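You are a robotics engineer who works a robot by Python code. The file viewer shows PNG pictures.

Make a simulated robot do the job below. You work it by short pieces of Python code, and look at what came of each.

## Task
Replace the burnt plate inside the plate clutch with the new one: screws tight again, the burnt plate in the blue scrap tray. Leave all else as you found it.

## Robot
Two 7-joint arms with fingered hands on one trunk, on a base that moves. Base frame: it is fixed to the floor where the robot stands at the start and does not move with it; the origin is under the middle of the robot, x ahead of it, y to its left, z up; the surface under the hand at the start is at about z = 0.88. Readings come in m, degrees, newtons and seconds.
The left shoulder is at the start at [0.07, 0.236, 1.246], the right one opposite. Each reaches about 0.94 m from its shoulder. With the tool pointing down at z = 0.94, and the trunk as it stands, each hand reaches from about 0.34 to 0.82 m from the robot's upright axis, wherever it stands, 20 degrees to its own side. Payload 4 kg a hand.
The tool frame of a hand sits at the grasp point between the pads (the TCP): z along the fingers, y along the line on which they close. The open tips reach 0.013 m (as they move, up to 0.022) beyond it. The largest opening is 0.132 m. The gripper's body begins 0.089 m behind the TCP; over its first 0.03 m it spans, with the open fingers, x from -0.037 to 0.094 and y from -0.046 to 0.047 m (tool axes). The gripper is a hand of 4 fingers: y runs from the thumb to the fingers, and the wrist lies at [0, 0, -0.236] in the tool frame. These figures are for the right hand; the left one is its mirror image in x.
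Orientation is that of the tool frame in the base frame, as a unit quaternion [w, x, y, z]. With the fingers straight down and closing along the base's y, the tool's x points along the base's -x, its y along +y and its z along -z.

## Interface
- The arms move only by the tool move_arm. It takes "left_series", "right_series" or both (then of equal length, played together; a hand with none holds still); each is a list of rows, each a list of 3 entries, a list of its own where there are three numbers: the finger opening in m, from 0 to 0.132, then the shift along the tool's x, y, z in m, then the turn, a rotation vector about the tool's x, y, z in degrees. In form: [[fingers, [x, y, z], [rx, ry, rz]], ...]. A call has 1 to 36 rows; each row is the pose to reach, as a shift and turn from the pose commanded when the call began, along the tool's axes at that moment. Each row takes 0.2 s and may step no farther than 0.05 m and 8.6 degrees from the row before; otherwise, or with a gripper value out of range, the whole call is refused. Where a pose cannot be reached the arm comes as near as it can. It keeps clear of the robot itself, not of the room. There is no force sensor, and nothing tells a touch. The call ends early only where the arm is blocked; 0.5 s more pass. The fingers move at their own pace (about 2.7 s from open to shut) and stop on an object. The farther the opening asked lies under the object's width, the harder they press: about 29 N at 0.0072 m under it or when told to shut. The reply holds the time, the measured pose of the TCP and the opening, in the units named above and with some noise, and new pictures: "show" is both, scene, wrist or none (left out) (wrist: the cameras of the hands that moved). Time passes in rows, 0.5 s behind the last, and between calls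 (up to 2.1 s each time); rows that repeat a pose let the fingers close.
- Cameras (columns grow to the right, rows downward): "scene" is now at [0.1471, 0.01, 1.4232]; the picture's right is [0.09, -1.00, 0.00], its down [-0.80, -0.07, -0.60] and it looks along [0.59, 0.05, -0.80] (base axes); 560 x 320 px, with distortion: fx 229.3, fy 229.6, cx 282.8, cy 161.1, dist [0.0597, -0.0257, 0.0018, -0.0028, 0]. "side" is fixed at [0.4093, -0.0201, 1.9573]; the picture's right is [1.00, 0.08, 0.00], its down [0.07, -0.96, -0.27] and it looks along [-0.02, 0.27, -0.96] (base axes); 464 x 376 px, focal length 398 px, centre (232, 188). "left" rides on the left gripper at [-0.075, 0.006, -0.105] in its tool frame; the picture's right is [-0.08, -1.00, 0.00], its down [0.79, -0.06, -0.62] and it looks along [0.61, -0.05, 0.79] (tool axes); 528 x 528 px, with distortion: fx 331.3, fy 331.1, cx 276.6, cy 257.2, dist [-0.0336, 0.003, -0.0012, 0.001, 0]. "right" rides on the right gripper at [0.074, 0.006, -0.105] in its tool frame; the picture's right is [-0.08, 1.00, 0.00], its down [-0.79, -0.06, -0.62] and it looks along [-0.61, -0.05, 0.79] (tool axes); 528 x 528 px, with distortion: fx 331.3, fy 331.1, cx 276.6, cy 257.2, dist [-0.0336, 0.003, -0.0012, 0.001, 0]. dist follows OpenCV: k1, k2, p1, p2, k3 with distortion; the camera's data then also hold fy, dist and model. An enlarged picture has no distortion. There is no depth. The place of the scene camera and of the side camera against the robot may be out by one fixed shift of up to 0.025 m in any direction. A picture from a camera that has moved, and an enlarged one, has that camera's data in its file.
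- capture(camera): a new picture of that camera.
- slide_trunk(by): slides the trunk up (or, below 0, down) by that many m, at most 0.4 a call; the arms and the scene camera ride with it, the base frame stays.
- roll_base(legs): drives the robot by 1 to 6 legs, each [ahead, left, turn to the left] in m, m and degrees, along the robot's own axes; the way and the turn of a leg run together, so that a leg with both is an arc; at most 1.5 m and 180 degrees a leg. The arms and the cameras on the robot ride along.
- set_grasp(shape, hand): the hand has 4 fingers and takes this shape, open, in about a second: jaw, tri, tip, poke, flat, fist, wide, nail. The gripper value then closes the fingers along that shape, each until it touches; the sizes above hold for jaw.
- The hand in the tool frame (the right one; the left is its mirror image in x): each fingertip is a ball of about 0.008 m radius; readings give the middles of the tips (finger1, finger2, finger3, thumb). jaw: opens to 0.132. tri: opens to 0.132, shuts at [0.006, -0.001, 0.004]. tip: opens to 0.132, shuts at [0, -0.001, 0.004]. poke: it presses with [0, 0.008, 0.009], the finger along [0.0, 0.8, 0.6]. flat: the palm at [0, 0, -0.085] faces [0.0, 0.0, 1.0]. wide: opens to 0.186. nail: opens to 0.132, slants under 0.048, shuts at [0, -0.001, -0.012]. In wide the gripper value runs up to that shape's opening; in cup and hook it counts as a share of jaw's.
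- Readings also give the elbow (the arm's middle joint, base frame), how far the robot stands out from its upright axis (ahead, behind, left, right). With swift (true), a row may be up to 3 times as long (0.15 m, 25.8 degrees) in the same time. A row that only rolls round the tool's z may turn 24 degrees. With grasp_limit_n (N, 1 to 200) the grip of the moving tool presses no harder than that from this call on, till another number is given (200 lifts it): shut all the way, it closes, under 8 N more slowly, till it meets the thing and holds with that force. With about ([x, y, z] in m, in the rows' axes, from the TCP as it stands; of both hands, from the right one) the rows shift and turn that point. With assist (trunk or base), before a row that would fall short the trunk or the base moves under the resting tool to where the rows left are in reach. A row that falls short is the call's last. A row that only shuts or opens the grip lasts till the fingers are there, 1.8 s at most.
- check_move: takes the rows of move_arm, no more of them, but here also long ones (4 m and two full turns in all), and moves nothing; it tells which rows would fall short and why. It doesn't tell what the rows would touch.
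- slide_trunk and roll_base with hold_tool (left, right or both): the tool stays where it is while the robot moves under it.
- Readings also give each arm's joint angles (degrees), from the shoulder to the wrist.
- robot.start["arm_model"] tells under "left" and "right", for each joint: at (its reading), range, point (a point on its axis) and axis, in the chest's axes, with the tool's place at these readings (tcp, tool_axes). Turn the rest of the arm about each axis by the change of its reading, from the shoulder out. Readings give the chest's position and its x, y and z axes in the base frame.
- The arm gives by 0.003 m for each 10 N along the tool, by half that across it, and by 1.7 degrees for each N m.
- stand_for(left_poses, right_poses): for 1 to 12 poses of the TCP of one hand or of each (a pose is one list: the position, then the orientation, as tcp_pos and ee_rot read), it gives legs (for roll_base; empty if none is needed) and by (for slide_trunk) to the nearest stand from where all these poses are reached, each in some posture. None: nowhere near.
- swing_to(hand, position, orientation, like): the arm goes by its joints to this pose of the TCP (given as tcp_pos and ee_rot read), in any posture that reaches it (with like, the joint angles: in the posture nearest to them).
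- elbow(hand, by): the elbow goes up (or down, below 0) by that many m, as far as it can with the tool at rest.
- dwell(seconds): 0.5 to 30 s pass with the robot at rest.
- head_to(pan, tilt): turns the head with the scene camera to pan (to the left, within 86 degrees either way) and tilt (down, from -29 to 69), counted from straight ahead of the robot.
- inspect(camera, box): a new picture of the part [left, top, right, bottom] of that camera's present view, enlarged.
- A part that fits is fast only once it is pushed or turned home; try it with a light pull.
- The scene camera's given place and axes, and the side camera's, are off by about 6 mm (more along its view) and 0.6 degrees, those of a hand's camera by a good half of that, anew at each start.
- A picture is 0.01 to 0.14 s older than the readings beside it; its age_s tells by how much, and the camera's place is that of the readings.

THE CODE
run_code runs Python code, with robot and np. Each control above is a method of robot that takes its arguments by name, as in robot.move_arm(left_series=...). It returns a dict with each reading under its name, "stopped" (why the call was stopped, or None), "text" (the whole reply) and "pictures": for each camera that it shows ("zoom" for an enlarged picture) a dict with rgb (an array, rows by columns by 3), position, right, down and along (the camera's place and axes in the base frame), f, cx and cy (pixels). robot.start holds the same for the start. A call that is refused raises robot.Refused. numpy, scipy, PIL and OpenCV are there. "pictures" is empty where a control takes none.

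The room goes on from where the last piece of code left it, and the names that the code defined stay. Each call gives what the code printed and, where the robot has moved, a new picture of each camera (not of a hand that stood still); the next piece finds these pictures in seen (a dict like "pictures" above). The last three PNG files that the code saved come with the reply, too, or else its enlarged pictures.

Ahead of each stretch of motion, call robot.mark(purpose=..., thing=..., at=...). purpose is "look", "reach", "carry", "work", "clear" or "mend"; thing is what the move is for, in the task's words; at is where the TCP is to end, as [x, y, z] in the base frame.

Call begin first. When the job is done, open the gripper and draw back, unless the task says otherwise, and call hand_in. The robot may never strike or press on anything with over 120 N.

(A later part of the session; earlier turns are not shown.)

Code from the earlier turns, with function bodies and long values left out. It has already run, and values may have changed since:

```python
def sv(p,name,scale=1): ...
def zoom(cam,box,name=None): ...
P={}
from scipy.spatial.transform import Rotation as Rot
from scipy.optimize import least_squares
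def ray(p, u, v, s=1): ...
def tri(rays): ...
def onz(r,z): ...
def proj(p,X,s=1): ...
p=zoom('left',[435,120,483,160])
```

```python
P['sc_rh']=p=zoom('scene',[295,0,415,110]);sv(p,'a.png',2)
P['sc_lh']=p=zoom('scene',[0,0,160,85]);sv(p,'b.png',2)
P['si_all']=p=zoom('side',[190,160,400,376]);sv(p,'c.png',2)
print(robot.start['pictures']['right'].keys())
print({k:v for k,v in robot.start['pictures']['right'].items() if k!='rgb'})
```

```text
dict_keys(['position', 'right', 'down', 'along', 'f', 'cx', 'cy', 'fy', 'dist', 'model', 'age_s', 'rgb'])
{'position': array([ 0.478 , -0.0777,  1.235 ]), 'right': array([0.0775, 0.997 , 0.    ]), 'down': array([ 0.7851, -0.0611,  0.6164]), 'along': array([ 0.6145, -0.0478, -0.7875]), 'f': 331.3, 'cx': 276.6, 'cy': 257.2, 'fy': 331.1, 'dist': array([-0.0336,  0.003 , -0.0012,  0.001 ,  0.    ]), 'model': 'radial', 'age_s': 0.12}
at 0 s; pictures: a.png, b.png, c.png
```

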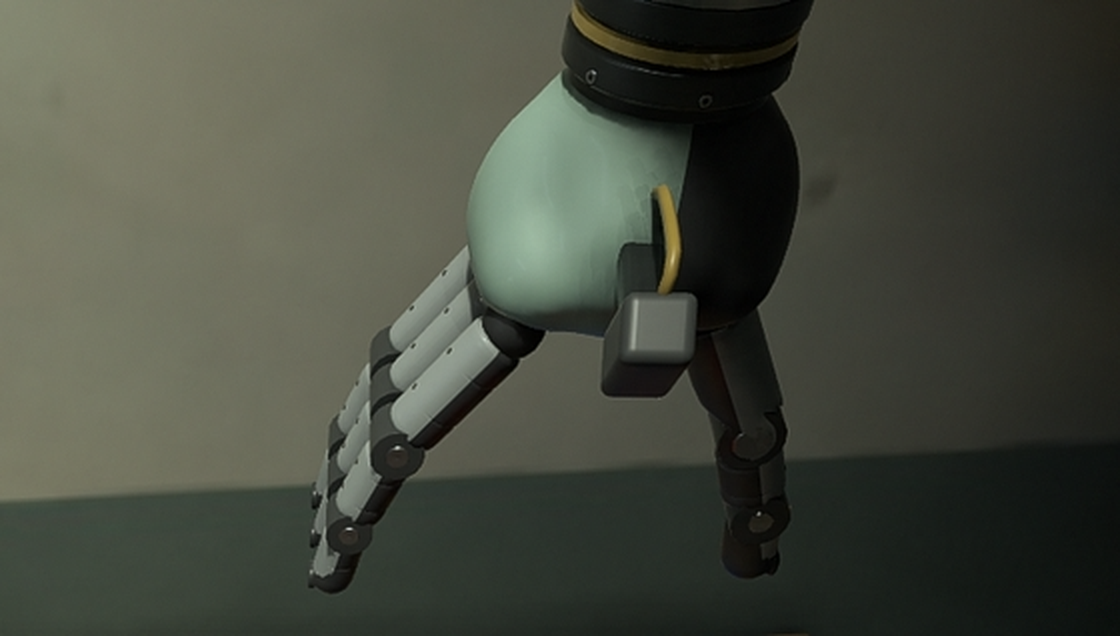

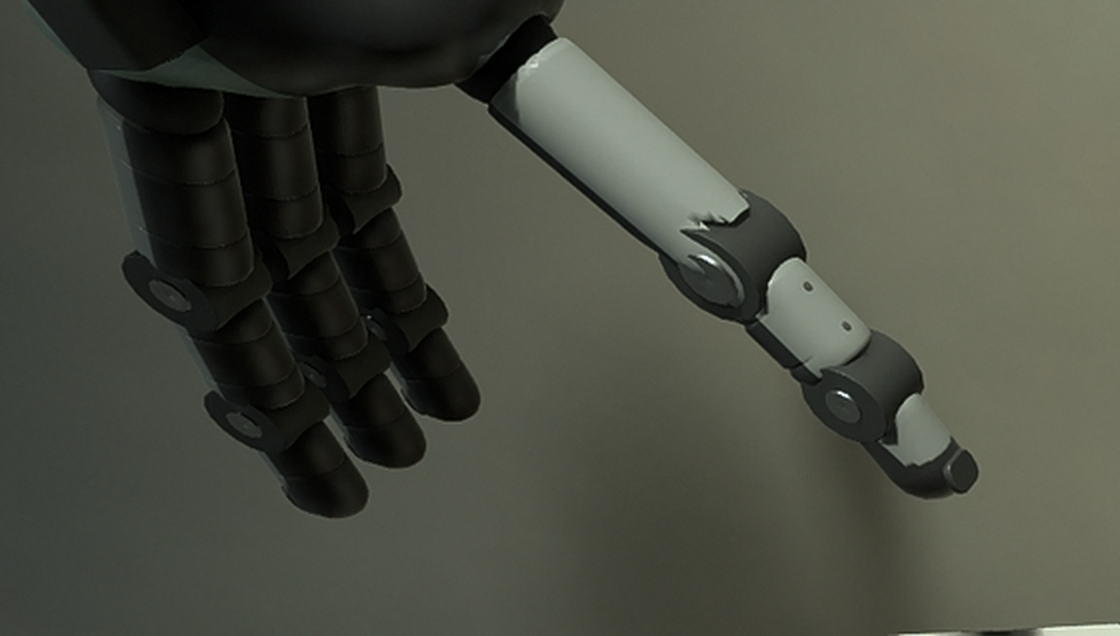

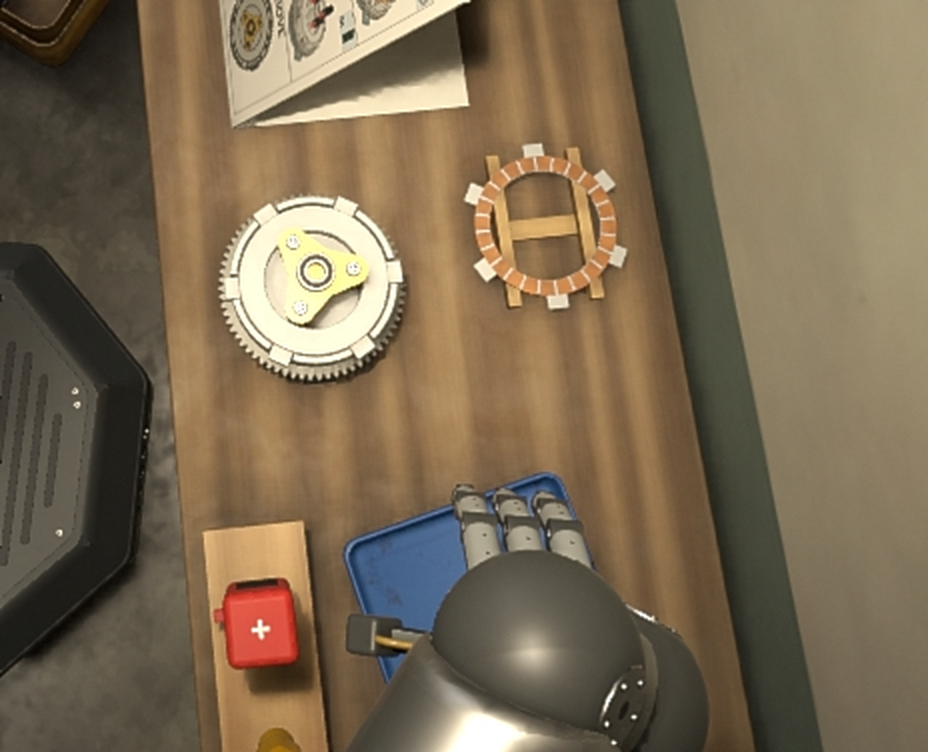

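```python
P['sc_np']=p=zoom('scene',[212,117,272,155]);sv(p,'a.png',2)
P['le_np']=p=zoom('left',[420,0,528,60]);sv(p,'b.png',2)
P['ri_np']=p=zoom('right',[440,60,528,180]);sv(p,'c.png',2)
```

```text
at 0 s; pictures: a.png, b.png, c.png
```

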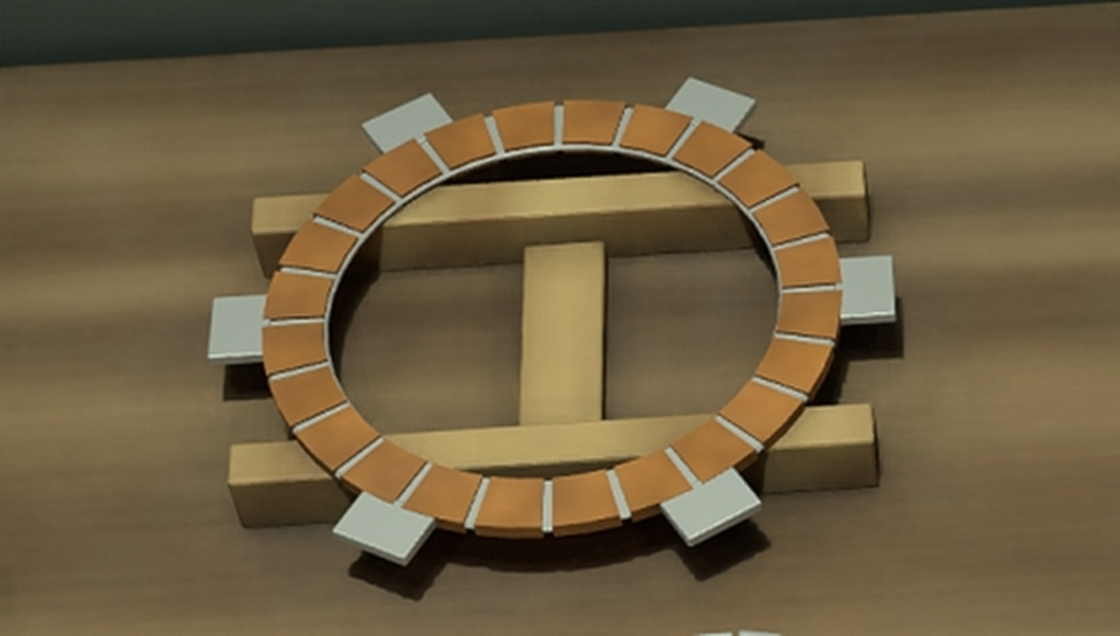

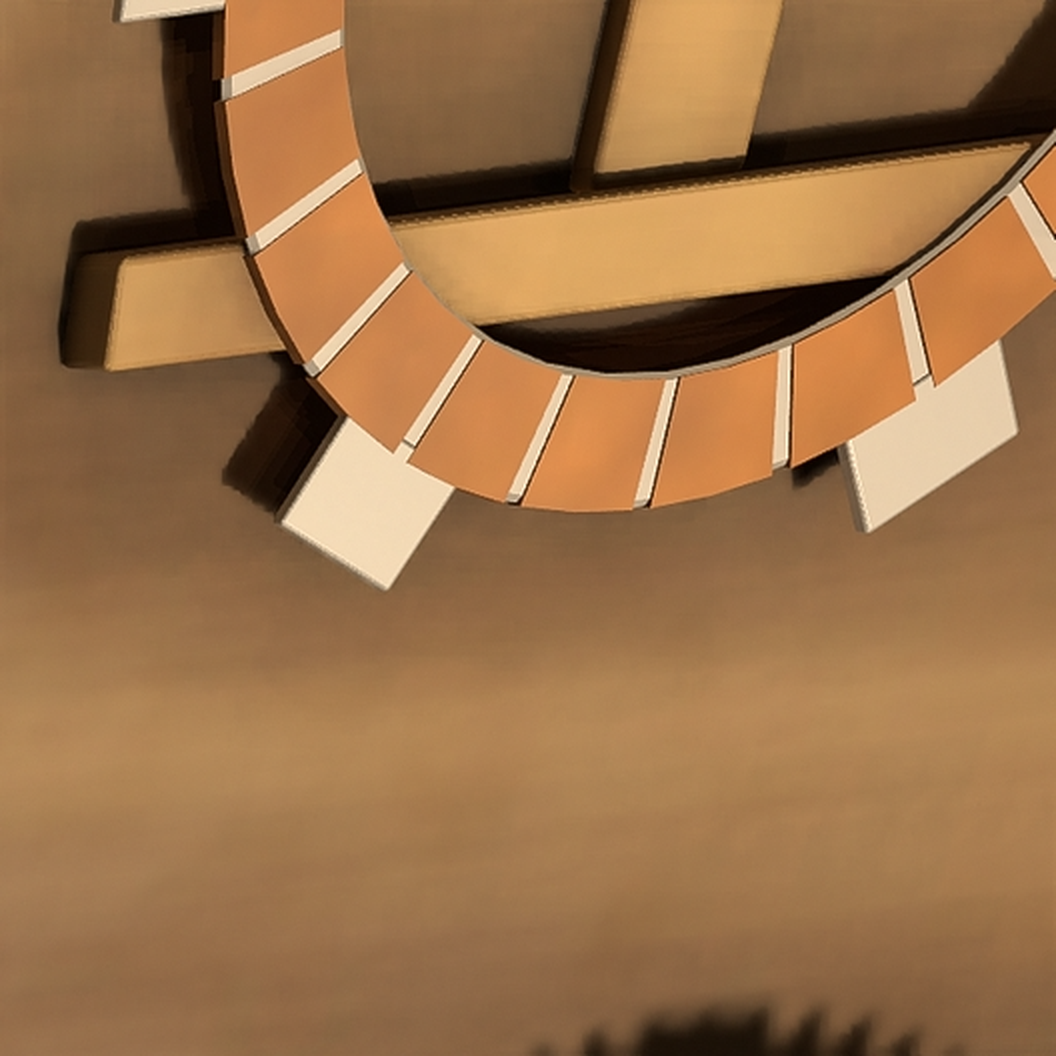

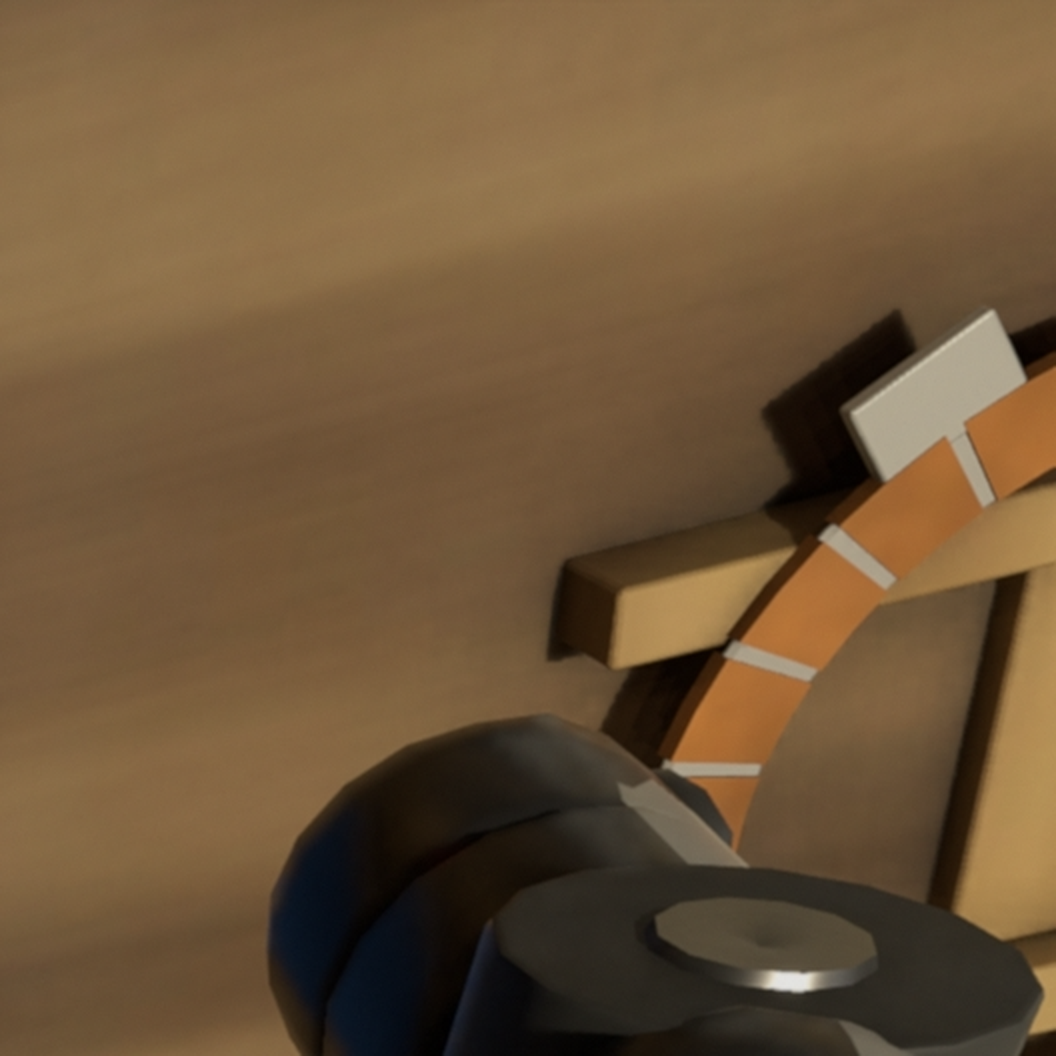

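```python
P['ri_bl']=p=zoom('right',[60,0,390,250]);sv(p,'a.png',2)
P['sc_tr']=p=zoom('scene',[290,105,460,225]);sv(p,'b.png',2)
P['le_sh']=p=zoom('left',[280,0,528,230]);sv(p,'c.png',2)
```

```text
at 0 s; pictures: a.png, b.png, c.png
```

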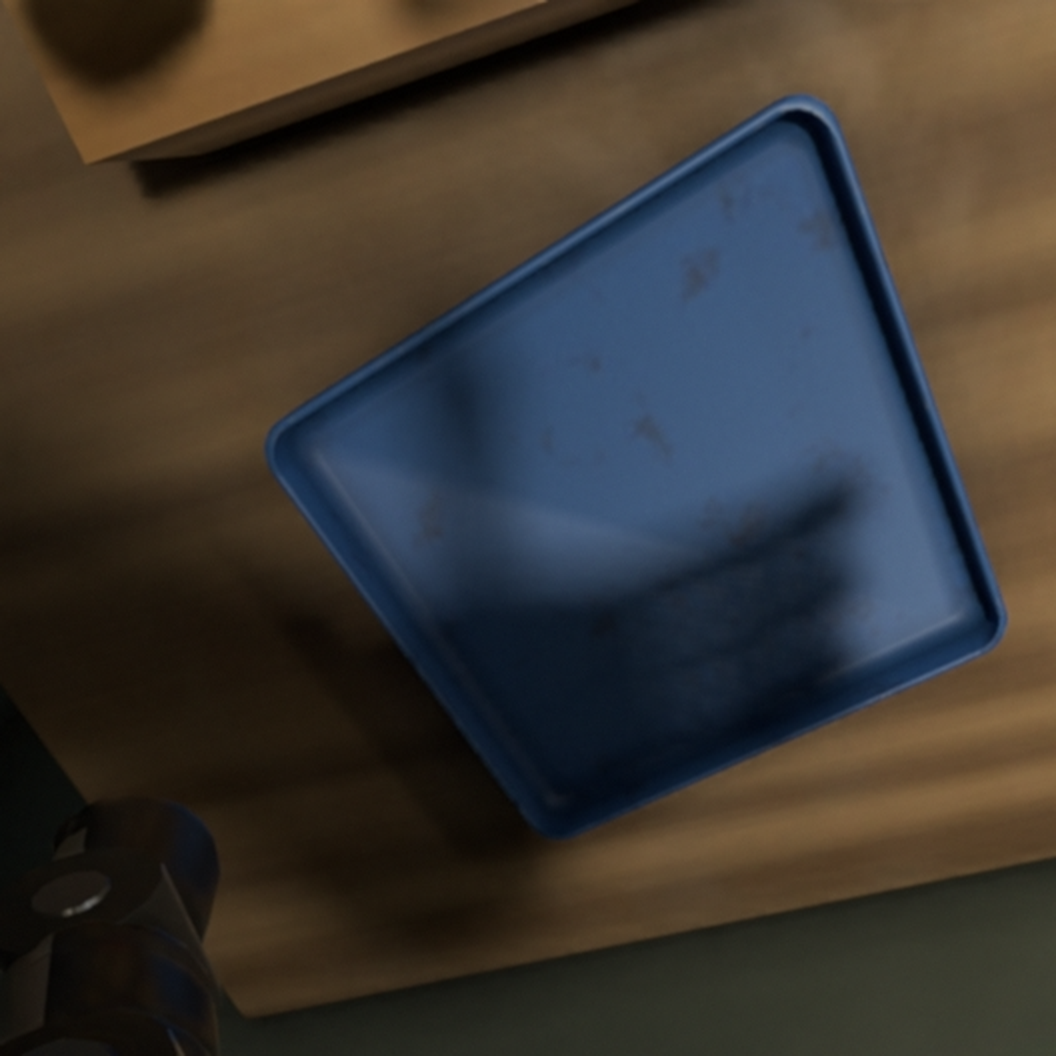

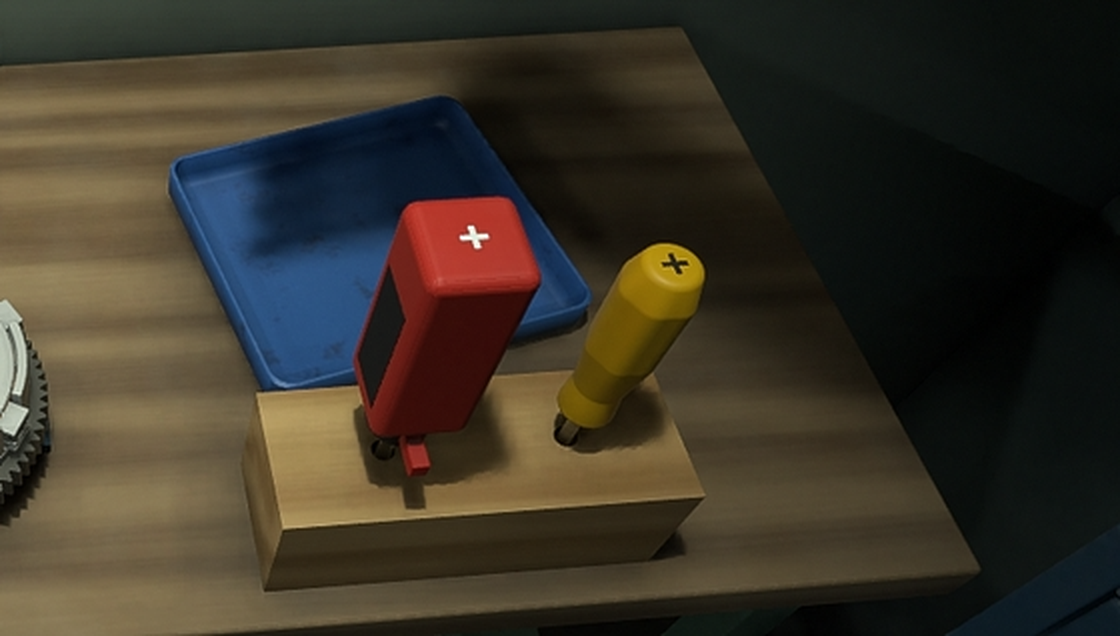

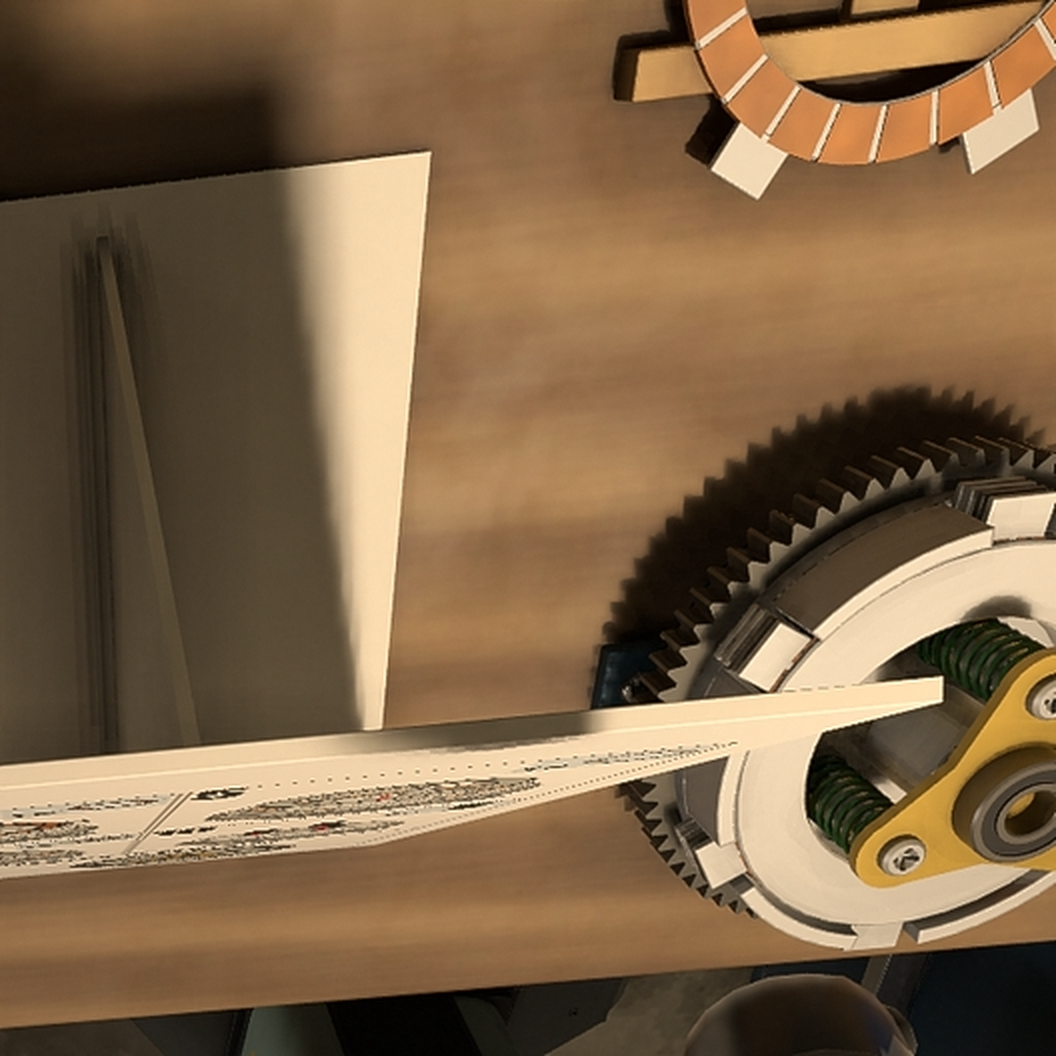

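```python
CAMOF={'sc':'scene','si':'side','le':'left','ri':'right'}
CAL={c:np.zeros(6) for c in CAMOF.values()}
def cpic(p,cam,cal=None):
    c=(cal or CAL)[cam]
    M=np.stack([p['right'],p['down'],p['along']],1)
    U,_,Vt=np.linalg.svd(M);M=U@Vt
    M2=M@Rot.from_rotvec(c[3:]).as_matrix()
    q=dict(p);q['position']=np.array(p['position'])+M@c[:3]
    q['right'],q['down'],q['along']=M2.T
    return q
def C(k,cal=None): return cpic(P[k],CAMOF[k[:2]],cal)
def tabpt(c,k,s,Rt,hw):
    a=c[3]+k*np.pi/3
    return np.array([c[0]+Rt*np.cos(a)-s*hw*np.sin(a),c[1]+Rt*np.sin(a)+s*hw*np.cos(a),c[2]])
# observations: (pic, name, u, v)
OBS=[]
def ob(k,**kw):
    for n,uv in kw.items(): OBS.append((k,n,uv[0],uv[1]))
# new plate: tab0 = +y ; ccw ; p = ccw corner, m = cw corner
ob('sc_np',N0m=(214,297),N0p=(208,355),N5p=(362,124),N5m=(431,93),N4p=(691,77),N4m=(756,98),N3p=(892,256),N3m=(895,317),N2p=(761,502),N2m=(692,542),N1m=(333,531),N1p=(404,560),
   r1=(229,485),r2=(233,446),r3=(877,441),r4=(871,404))
ob('si_np',N0p=(408,137),N0m=(463,132),N5p=(640,208),N5m=(676,251),N4p=(709,438),N4m=(692,490),N3p=(540,605),N3m=(483,611),N2p=(304,531),N2m=(267,487),N1p=(239,294),N1m=(262,246),
   r1=(303,169),r2=(335,166),r3=(369,603),r4=(405,600),sh=(253,24))
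ob('le_np',N1m=(281,521),N1p=(388,588),N2m=(868,530),N2p=(1018,430),N0p=(121,19),r1=(106,370),r2=(121,262))
ob('ri_np',N2p=(846,411),N2m=(991,309),r3=(622,591),r4=(612,667))
# clutch top plate: tab0 = +x
ob('sc_cl',T3m=(519,497),T3p=(586,491),T2m=(302,368),T2p=(331,411),T1p=(317,189),T1m=(350,145),T0p=(526,52),T0m=(583,49),T5p=(757,118),T5m=(790,160),T4p=(801,331),T4m=(772,377),
   S0=(536,83),S1=(433,229),S2=(636,215),sh=(130,6))
ob('si_cl',T3m=(201,352),T3p=(207,411),T2p=(283,168),T2m=(332,135),T1p=(530,116),T1m=(583,138),T0p=(708,302),T0m=(713,361),T5p=(634,549),T5m=(585,584),T4p=(383,604),T4m=(326,583),
   S0=(572,323),S1=(397,246),S2=(418,435))
ob('le_cl',T0p=(916,138),T0m=(1038,124),T1p=(421,473),T1m=(510,374),T2m=(342,811),T2p=(375,886),S1=(748,826))
ob('le_sh',sh=(430,153))
ob('sc_dr',b1=(216,554),b2=(178,351),red=(503,117))
ob('si_dr',b1=(218,126),b2=(502,96),red=(380,403))
ob('ri_bl',b2=(546,1),tc=(246,1016))
ob('sc_tr',tc=(682,28))
def BA(verbose=True):
    free=sorted({n for _,n,_,_ in OBS if n[0] not in 'NTS'})
    x0=[np.concatenate([CAL[c] for c in CAL]),[0.63,0.17,0.9,1.65],[0.447,0.125,0.95,0.17],[0.064,0.007],[0.447,0.125,0.98,0.17,0.027]]
    for n in free:
        x0.append(tri([ray(C(k),u,v,2) for k,m,u,v in OBS if m==n])[0])
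    x0=np.concatenate(x0)
    def unpack(x):
        cal={c:x[6*i:6*i+6] for i,c in enumerate(CAL)}
        N,T,g,S=x[24:28],x[28:32],x[32:34],x[34:39]
        pts={n:x[39+3*i:42+3*i] for i,n in enumerate(free)}
        for k in range(6):
            for s,t in((1,'p'),(-1,'m')):
                pts[f'N{k}{t}']=tabpt(N,k,s,*g);pts[f'T{k}{t}']=tabpt(T,k,s,*g)
        for k in range(3): pts[f'S{k}']=np.array([S[0]+S[4]*np.cos(S[3]+k*2*np.pi/3),S[1]+S[4]*np.sin(S[3]+k*2*np.pi/3),S[2]])
        return cal,pts,N,T,g,S
    def res(x):
        cal,pts,*_=unpack(x);cp={k:C(k,cal) for k in {o[0] for o in OBS}}
        r=[(proj(cp[k],pts[n],2)-[u,v])/1.5 for k,n,u,v in OBS]
        for c in cal:
            st,sr=(0.012,0.008) if c in('scene','side') else (0.0025,0.005)
            r.append(cal[c]/np.array([st]*3+[sr]*3))
        return np.concatenate(r)
    s=least_squares(res,x0,x_scale=0.001,loss='soft_l1',f_scale=2)
    cal,pts,N,T,g,S=unpack(s.x)
    r=s.fun[:2*len(OBS)].reshape(-1,2)*1.5
    if verbose:
        print('rms',np.sqrt((r**2).mean()))
        for o,e in zip(OBS,r):
            if np.abs(e).max()>4: print(o,e)
        for c in cal: print(c,cal[c][:3]*1000,np.degrees(cal[c][3:]))
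        print('N',N,np.degrees(N[3]),'T',T,np.degrees(T[3]),'g',g,'S',S,np.degrees(S[3]))
        for n in free: print(n,pts[n])
    return cal,pts
cal,pts=BA()
CAL.update(cal)
```

```text
rms 8.315930177649829
('sc_np', 'r3', 877, 441) [-8.164  -1.4244]
('si_np', 'r3', 369, 603) [-15.468   -2.3021]
('si_np', 'r4', 405, 600) [-20.3848   0.4742]
('ri_np', 'N2p', 846, 411) [-11.3063   0.4123]
('ri_np', 'N2m', 991, 309) [  4.6425 -28.4955]
('le_cl', 'T1p', 421, 473) [5.1943 1.4581]
('ri_bl', 'b2', 546, 1) [103.754   -0.5947]
scene [ 21.8141   3.8759 -42.8267] [-0.4689 -0.4592 -0.4895]
side [ -4.0181  10.6161 -55.5444] [-0.0951 -0.265  -0.4151]
left [ 6.4146 -0.372  -5.4295] [-0.0719  0.4732 -0.2012]
right [ 64.5718 -10.5511   1.7684] [ -0.0731 -12.8291   0.1855]
N [0.6342 0.1795 0.8785 1.7598] 100.82875804291969 T [0.4449 0.1102 0.9333 0.184 ] 10.544396325307137 g [0.0687 0.008 ] S [0.4448 0.1102 0.9719 0.1838 0.0285] 10.530817420313747
b1 [ 0.3769 -0.0823  0.9362]
b2 [ 0.4495 -0.0697  0.937 ]
r1 [0.5839 0.2342 0.8751]
r2 [0.5935 0.2361 0.8751]
r3 [0.6012 0.1094 0.8837]
r4 [0.61   0.1102 0.8833]
red [ 0.4216 -0.1307  1.1013]
sh [0.5688 0.2802 0.8638]
tc [ 0.7283 -0.3203  0.9507]
at 0 s; pictures: none, as the robot has not moved
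```

```python
OBS=[o for o in OBS if not(o[0]=='ri_bl' and o[1]=='b2')]
for c in CAL: CAL[c]=np.zeros(6)
cal,pts=BA()
CAL.update(cal)
```

```text
rms 1.0986166318074617
('sc_cl', 'T4m', 772, 377) [1.0183 4.076 ]
('le_cl', 'T1p', 421, 473) [4.2664 1.7271]
scene [-11.6461  -4.1053 -17.3187] [-0.5063 -0.1796 -0.1819]
side [ -0.4076 -11.3533   0.403 ] [-0.1911 -0.1469 -0.04  ]
left [ 0.1501 -0.7763  2.782 ] [-0.1339  0.0078 -0.0052]
right [-0.5523  2.2117 -0.5641] [-0.2018 -0.23    0.0831]
N [0.6235 0.1995 0.8961 1.7514] 100.3493506002004 T [0.4449 0.1356 0.9479 0.1774] 10.166105696048845 g [0.0646 0.0076] S [0.4448 0.1356 0.9844 0.177  0.0268] 10.141459275135679
b1 [ 0.3796 -0.0452  0.9507]
b2 [ 0.4484 -0.0331  0.95  ]
r1 [0.5766 0.2514 0.8929]
r2 [0.5856 0.2532 0.8928]
r3 [0.5976 0.1339 0.8945]
r4 [0.607  0.1362 0.8938]
red [ 0.4213 -0.0908  1.1063]
sh [0.5627 0.2948 0.8821]
tc [ 0.8015 -0.3189  0.8879]
at 0 s; pictures: none, as the robot has not moved
```

```python
def Z(k,u,v,z,s=2): return onz(ray(C(k),u,v,s),z)
def T2(*obs): return tri([ray(C(k),u,v,2) for k,u,v in obs])
print('red hole',Z('sc_dr',366,436,0.9505),'yellow hole',Z('sc_dr',641,413,0.9505))
print('block',Z('sc_dr',849,506,0.9505))
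print('red top sides',[Z('si_dr',u,v,1.10) for u,v in[(275,330),(286,490),(471,310),(487,480),(375,292),(392,510)]])
print('flag tip',T2(('sc_dr',422,462),('si_dr',249,366)))
def onx(r,x):
    o,d=r; return o+d*(x-o[0])/d[0]
def onplane(r,p0,n):
    o,d=r;n=np.array(n);return o+d*((np.array(p0)-o)@n)/(d@n)
a=np.radians(10);ex=np.array([np.cos(a),np.sin(a),0]);ey=np.array([-np.sin(a),np.cos(a),0])
c0=np.array([0.4213,-0.0908,1])
print('pad',[onplane(ray(C('sc_dr'),u,v,2),c0+0.022*ey,ey) for u,v in[(377,158),(400,241),(349,375),(330,296)]])
print('body bottom',onplane(ray(C('sc_dr'),425,412,2),c0-0.02*ex,ex))
yh=Z('sc_dr',641,413,0.9505)
print('yellow top',onplane(ray(C('sc_dr'),804,157,2),yh,ex), 'bottom',onplane(ray(C('sc_dr'),668,378,2),yh,ex),'w',[onplane(ray(C('sc_dr'),u,v,2),yh,ex) for u,v in[(700,215),(810,265)]])
print('tray',T2(('sc_tr',172,166),('si_all',556,476),('ri_bl',1000,637)),T2(('sc_tr',450,97),('ri_bl',552,837)),T2(('sc_tr',591,300),('ri_bl',267,445)),T2(('si_all',346,548),('ri_bl',815,98)))
print('table front',Z('si_all',138,0,0.88),Z('si_all',199,750,0.88),'back',Z('si_all',618,0,0.88),Z('si_all',752,750,0.88))
P['sc_sh']=p=zoom('scene',[110,70,260,220]);sv(p,'a.png',2)
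P['si_sh']=p=zoom('side',[200,20,340,210]);sv(p,'b.png',2)
```

```text
red hole [ 0.4233 -0.0904  0.9505] yellow hole [ 0.4395 -0.1744  0.9505]
block [ 0.4134 -0.2313  0.9505]
red top sides [array([ 0.3989, -0.079 ,  1.1   ]), array([ 0.4036, -0.1094,  1.1   ]), array([ 0.4388, -0.072 ,  1.1   ]), array([ 0.4443, -0.1043,  1.1   ]), array([ 0.4189, -0.07  ,  1.1   ]), array([ 0.4254, -0.1115,  1.1   ])]
flag tip (array([ 0.3924, -0.0959,  0.992 ]), array([0.0001, 0.0001]))
pad [array([ 0.4272, -0.0674,  1.0801]), array([ 0.4028, -0.0717,  1.0796]), array([ 0.4031, -0.0717,  1.0167]), array([ 0.4275, -0.0674,  1.0176])]
body bottom [ 0.4017 -0.0947  1.0032]
yellow top [ 0.4394 -0.1739  1.0782] bottom [ 0.4398 -0.1758  0.9711] w [array([ 0.4362, -0.1557,  1.0556]), array([ 0.4432, -0.1955,  1.0281])]
tray (array([0.6336, 0.0127, 0.9005]), array([0.0004, 0.0006, 0.0003])) (array([ 0.6963, -0.1523,  0.9114]), array([0.0001, 0.0001])) (array([ 0.5507, -0.2151,  0.9087]), array([0.0007, 0.0007])) (array([ 0.4819, -0.0498,  0.9093]), array([0.0002, 0.0002]))
table front [0.2882 0.3651 0.88  ] [ 0.3869 -0.1964  0.88  ] back [0.6824 0.3952 0.88  ] [ 0.7808 -0.1659  0.88  ]
at 0 s; pictures: a.png, b.png
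```

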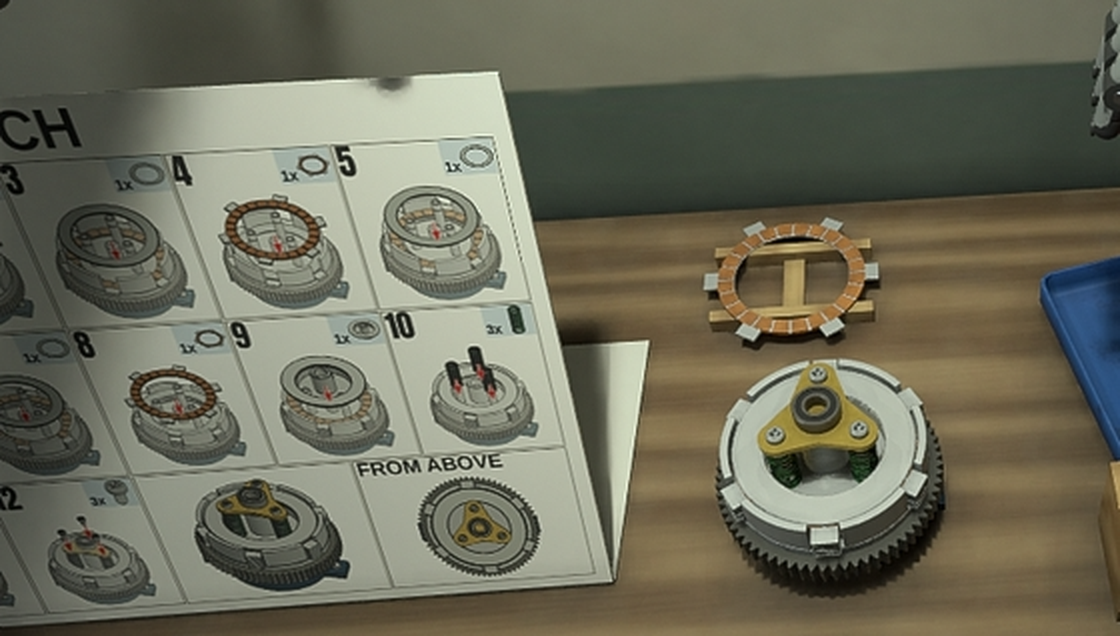

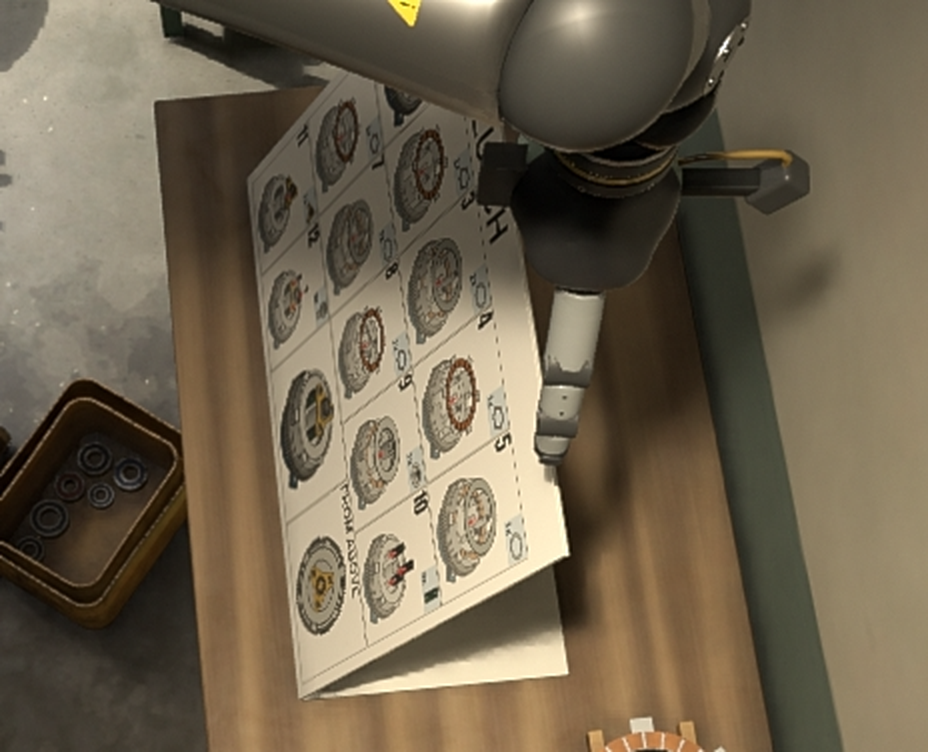

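```python
print('sheet top corner',T2(('sc_sh',498,72),('si_sh',568,553)),'bottom',T2(('sc_sh',613,582),('si_sh',302,698)))
r=robot.capture(camera='right');print(r.keys());print(r['text'])
R0=np.diag([-1.,1,-1])
def Rz(d): return Rot.from_euler('z',d,degrees=True).as_matrix()
def RY(psi): return Rz(psi)@R0
def q2R(q): return Rot.from_quat([q[1],q[2],q[3],q[0]]).as_matrix()
def R2q(R):
    q=Rot.from_matrix(R).as_quat();return [q[3],q[0],q[1],q[2]]
def yaw(R): 
    return np.degrees(np.arctan2(-R[0,1],R[1,1]))
LAST=dict(robot.start)
cmd={h:[np.array(LAST[h+'_tcp_pos']),RY(0),0.132] for h in('left','right')}
def meas(h,r=None):
    r=r or LAST
    return np.array(r[h+'_tcp_pos']),q2R(r[h+'_ee_rot'])
def torows(h,poses):
    p0,Rc,_=cmd[h]
    return [[float(np.clip(g,0,0.186)),[float(v) for v in Rc.T@(p-p0)],[float(v) for v in Rot.from_matrix(Rc.T@R).as_rotvec(degrees=True)]] for p,R,g in poses]
print(robot.check_move(right_series=torows('right',[(np.array([0.4215,-0.091,1.14]),RY(10),0.07),(np.array([0.4215,-0.091,1.04]),RY(10),0.07),(np.array([0.4215,-0.091,1.16]),RY(10),0.07),(np.array([0.445,0.135,1.16]),RY(10),0.07),(np.array([0.445,0.135,1.12]),RY(10),0.07)]))['text'])
```

```text
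sheet top corner (array([0.523 , 0.2901, 1.1423]), array([0.0005, 0.0005])) bottom (array([0.3761, 0.2636, 0.8804]), array([0.0003, 0.0003]))
dict_keys(['stopped', 'text', 'taken', 'pictures'])
taken
every row is in reach
right fingertips at the last pose, as now bent (base frame): [[0.408, 0.203, 1.115], [0.431, 0.207, 1.115], [0.453, 0.211, 1.115], [0.457, 0.06, 1.116]]
at 0 s; pictures: scene, side
```

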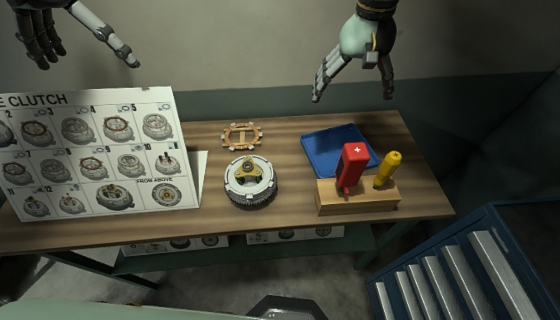

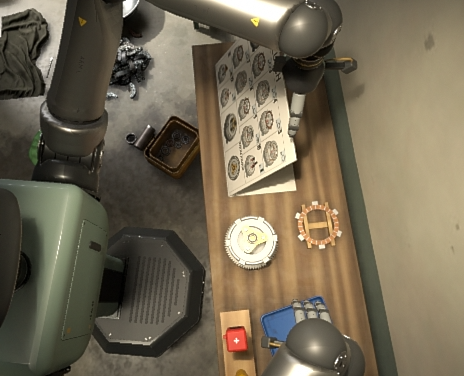

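```python
from scipy.spatial.transform import Slerp
LOG=[]
def path(h,wps,vmax=0.035,rmax=7.5,ease=True,nmin=1):
    """wps: list of (pos,R,gap). One smooth pass through the waypoints."""
    pts_=[cmd[h]]+[[np.array(p,float),R,g] for p,R,g in wps]
    L=[]
    for a,b in zip(pts_[:-1],pts_[1:]):
        L.append(max(np.linalg.norm(b[0]-a[0])/vmax,np.degrees(Rot.from_matrix(a[1].T@b[1]).magnitude())/rmax,1e-3))
    S=np.concatenate([[0],np.cumsum(L)]);tot=S[-1]
    if ease and tot>1.5:
        n=max(int(np.ceil(tot+1.0)),nmin);w=np.ones(n);w[0]=0.6;w[-1]=0.4
    else:
        n=max(int(np.ceil(tot)),nmin);w=np.ones(n)
    ss=np.cumsum(w)/w.sum()*tot
    out=[]
    for s in ss:
        i=min(np.searchsorted(S,s,side='left')-1,len(L)-1);i=max(i,0);t=min(1,(s-S[i])/L[i]);a,b=pts_[i],pts_[i+1]
        R=a[1]@Rot.from_rotvec(t*Rot.from_matrix(a[1].T@b[1]).as_rotvec()).as_matrix()
        out.append((a[0]+t*(b[0]-a[0]),R,a[2]+t*(b[2]-a[2])))
    return out
def upd(r):
    global LAST
    LAST=r;LOG.append(({k:v for k,v in r.items() if k not in('pictures','text')},{h:[c[0].copy(),c[1].copy(),c[2]] for h,c in cmd.items()}))
def rep(h):
    p,R=meas(h);c=cmd[h]
    print(h,'t',LAST['time_s'],'pos',p,'yaw %.1f'%yaw(R),'err mm',(p-c[0])*1000,'rot err',np.round(Rot.from_matrix(R@c[1].T).as_rotvec(degrees=True),2),'gap',LAST[h+'_finger_gap'],'stopped',LAST['stopped'])
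    print('   tips',LAST[h+'_fingertips'],'j',LAST[h+'_joint angles'],'chest',LAST['chest position'])
def play(h,poses,quiet=False,**kw):
    while poses:
        chunk,poses=poses[:36],poses[36:]
        r=robot.move_arm(**{h+'_series':torows(h,chunk)},**kw)
        cmd[h]=[np.array(chunk[-1][0]),chunk[-1][1],chunk[-1][2]]
        upd(r)
        if r['stopped']:
            print('STOPPED',r['text']);p,R=meas(h);cmd[h][0]=p;cmd[h][1]=R;break
    if not quiet: rep(h)
    return r
def go(h,wps,vmax=0.035,rmax=7.5,nmin=1,**kw): return play(h,path(h,wps,vmax,rmax,nmin=nmin),**kw)
def mark(p,t,at): robot.mark(purpose=p,thing=t,at=[float(v) for v in at])
mark('reach','red screwdriver',[0.4215,-0.091,1.04])
r=go('right',[([0.4215,-0.091,1.137],RY(10),0.066)],vmax=0.025)
print(r['text'])
P['ri_d1']=p=zoom('right',[150,90,400,340]);sv(p,'a.png',2)
P['sc_d1']=p=zoom('scene',[310,80,420,205]);sv(p,'b.png',2)
```

```text
right t 2.6 pos [ 0.4192 -0.092   1.1399] yaw 9.8 err mm [-2.3 -1.   2.9] rot err [-0.11 -0.01 -0.24] gap 0.0665 stopped None
   tips [[0.0237, 0.0405, 0.0051], [-0.0003, 0.041, 0.0053], [-0.0229, 0.0406, 0.0045], [0.0003, -0.043, 0.0039]] j [140.7, 25.8, -111.5, 118.8, -69.6, 40.4, 81.9] chest [0.0045, 0.0004, 1.2453]
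time_s: 2.6
left_tcp_pos: [0.4997, 0.4045, 1.2068]
left_ee_rot: [0.0, 0.0, 1.0, -0.001]
left_finger_gap: 0.1319
left_shape: jaw
left_fingertips: [[-0.0235, 0.0739, 0.0054], [0.0007, 0.0745, 0.0056], [0.0224, 0.0742, 0.005], [0.0004, -0.0765, 0.0035]]
left_joint angles: [-18.6, 146.4, 19.5, 92.8, -74.5, 51.5, -149.8]
left_elbow: [0.194, 0.4162, 1.5138]
right_tcp_pos: [0.4192, -0.092, 1.1399]
right_ee_rot: [0.0, -0.085, 0.996, -0.001]
right_finger_gap: 0.0665
right_shape: jaw
right_fingertips: [[0.0237, 0.0405, 0.0051], [-0.0003, 0.041, 0.0053], [-0.0229, 0.0406, 0.0045], [0.0003, -0.043, 0.0039]]
right_joint angles: [140.7, 25.8, -111.5, 118.8, -69.6, 40.4, 81.9]
right_elbow: [0.2851, -0.3632, 1.4911]
right joints allow a turn about the tool's z of: [90.0, -260.0]
trunk travel left (down, up): [-0.725, 0.215]
robot x, y, heading: [0.0016, -0.0006, 0.1]
stands out: [0.6, 0.288, 0.499, 0.432]
chest position: [0.0045, 0.0004, 1.2453]
chest axes: [[1.0, 0.0, -0.003], [0.0, 1.0, -0.0007], [0.003, 0.0007, 1.0]]
head pan, tilt: [5.3, 53.1]
at 3 s; pictures: scene, right, side, a.png, b.png
```

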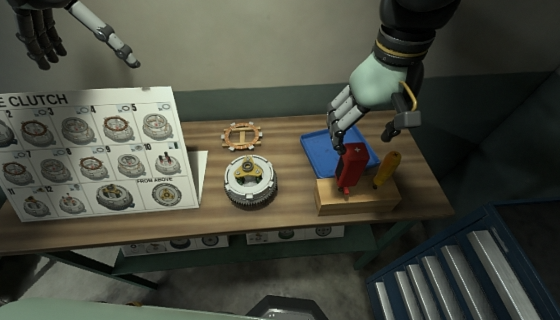

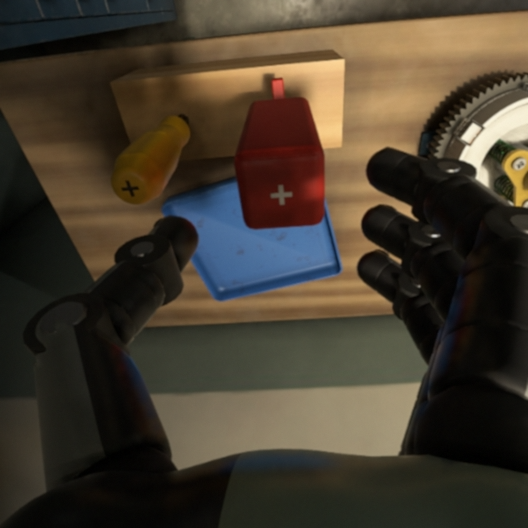

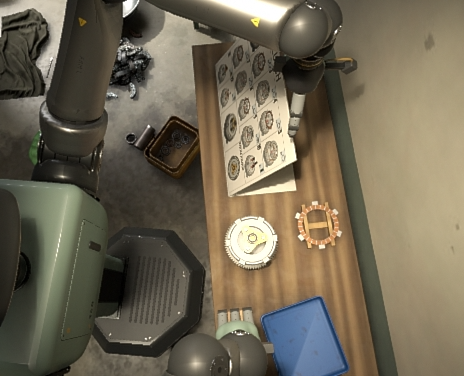

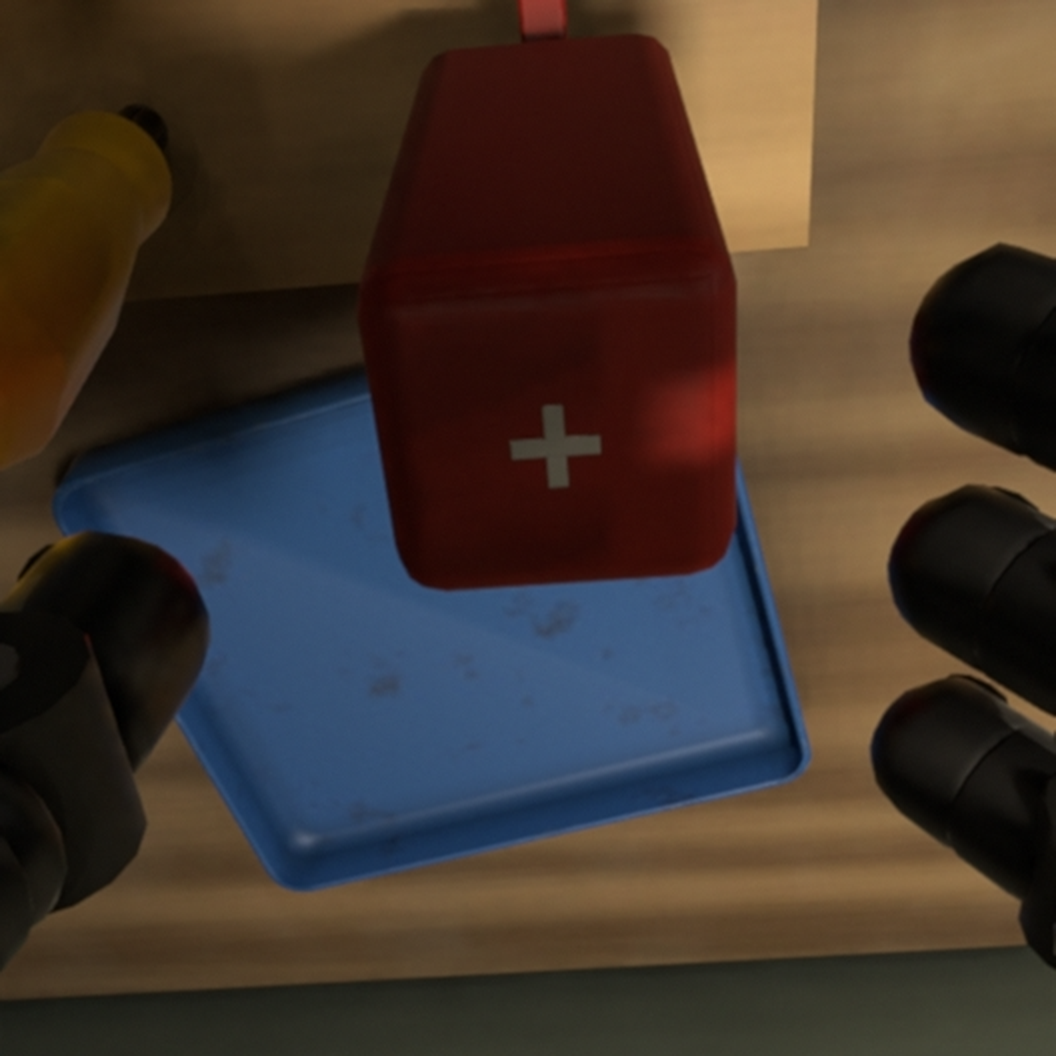

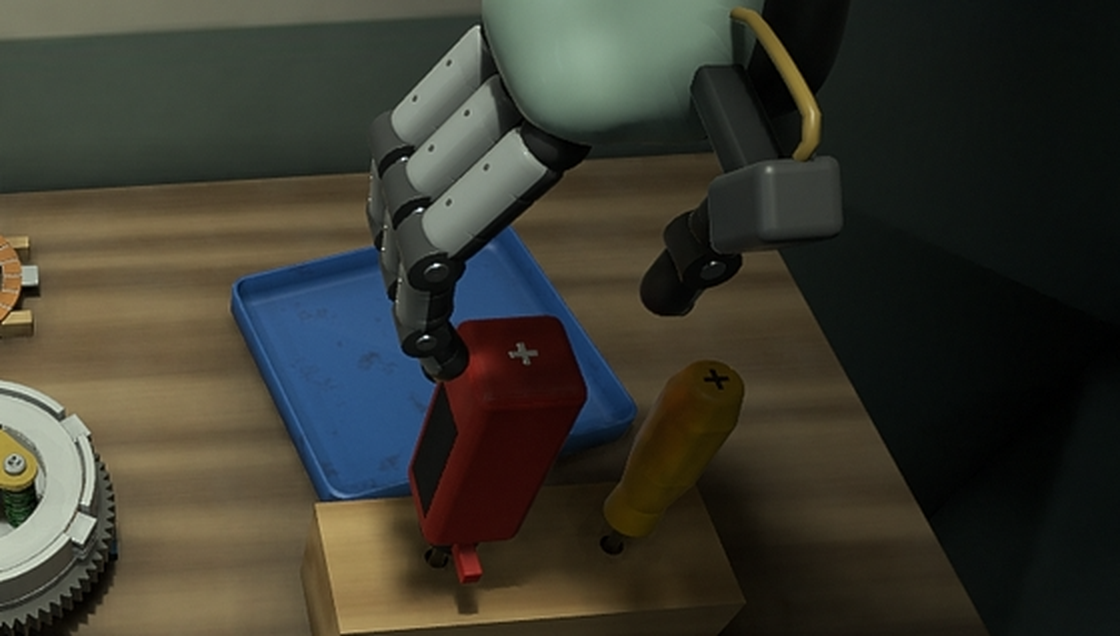

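```python
P['ri_d2']=p=zoom('right',[400,60,528,220]);sv(p,'a.png',2)
P['ri_d3']=p=zoom('right',[90,20,370,220]);sv(p,'b.png',2)
print({k:v for k,v in P['ri_d1'].items() if k!='rgb'})
print({k:v for k,v in P['sc_d1'].items() if k!='rgb'})
pm,Rm=meas('right')
print(Rm.T@(P['ri_d1']['position']-pm))
for t in LAST['right_fingertips']:
    X=pm+Rm@np.array(t);print(proj(C('ri_d1'),X,2),proj(C('sc_d1'),X,2), 2*P['ri_d1']['f']*0.008/((X-P['ri_d1']['position'])@P['ri_d1']['along']))
print(proj(C('ri_d1'),pts['red'],2),proj(C('ri_d1'),pts['b2'],2),proj(C('sc_d1'),pts['red'],2))
```

```text
{'position': array([ 0.3445, -0.0999,  1.2448]), 'right': array([-0.0943,  0.9956, -0.0003]), 'down': array([0.785 , 0.0745, 0.6151]), 'along': array([ 0.6124,  0.0577, -0.7885]), 'f': 691.3, 'cx': 267.8, 'cy': 353.3, 'age_s': 0.131}
{'position': array([0.1465, 0.0096, 1.4235]), 'right': array([ 0.0927, -0.9957,  0.0005]), 'down': array([-0.7982, -0.0746, -0.5977]), 'along': array([ 0.5951,  0.0551, -0.8017]), 'f': 587.0, 'cx': 71.8, 'cy': 206.2, 'age_s': 0.12}
[ 0.075   0.0047 -0.1049]
[1014.2565  325.9848] [447.9024 367.4233] 94.89184849091642
[985.3644 564.8968] [430.6027 313.2555] 84.16366415257302
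[957.445 751.72 ] [418.337  263.5764] 76.4545517577177
[114.8104 625.4209] [671.942  298.1181] 82.69377531548355
[562.3763 470.1802] [805.3876 254.5889] [522.7699 353.8309]
at 3 s; pictures: a.png, b.png
```

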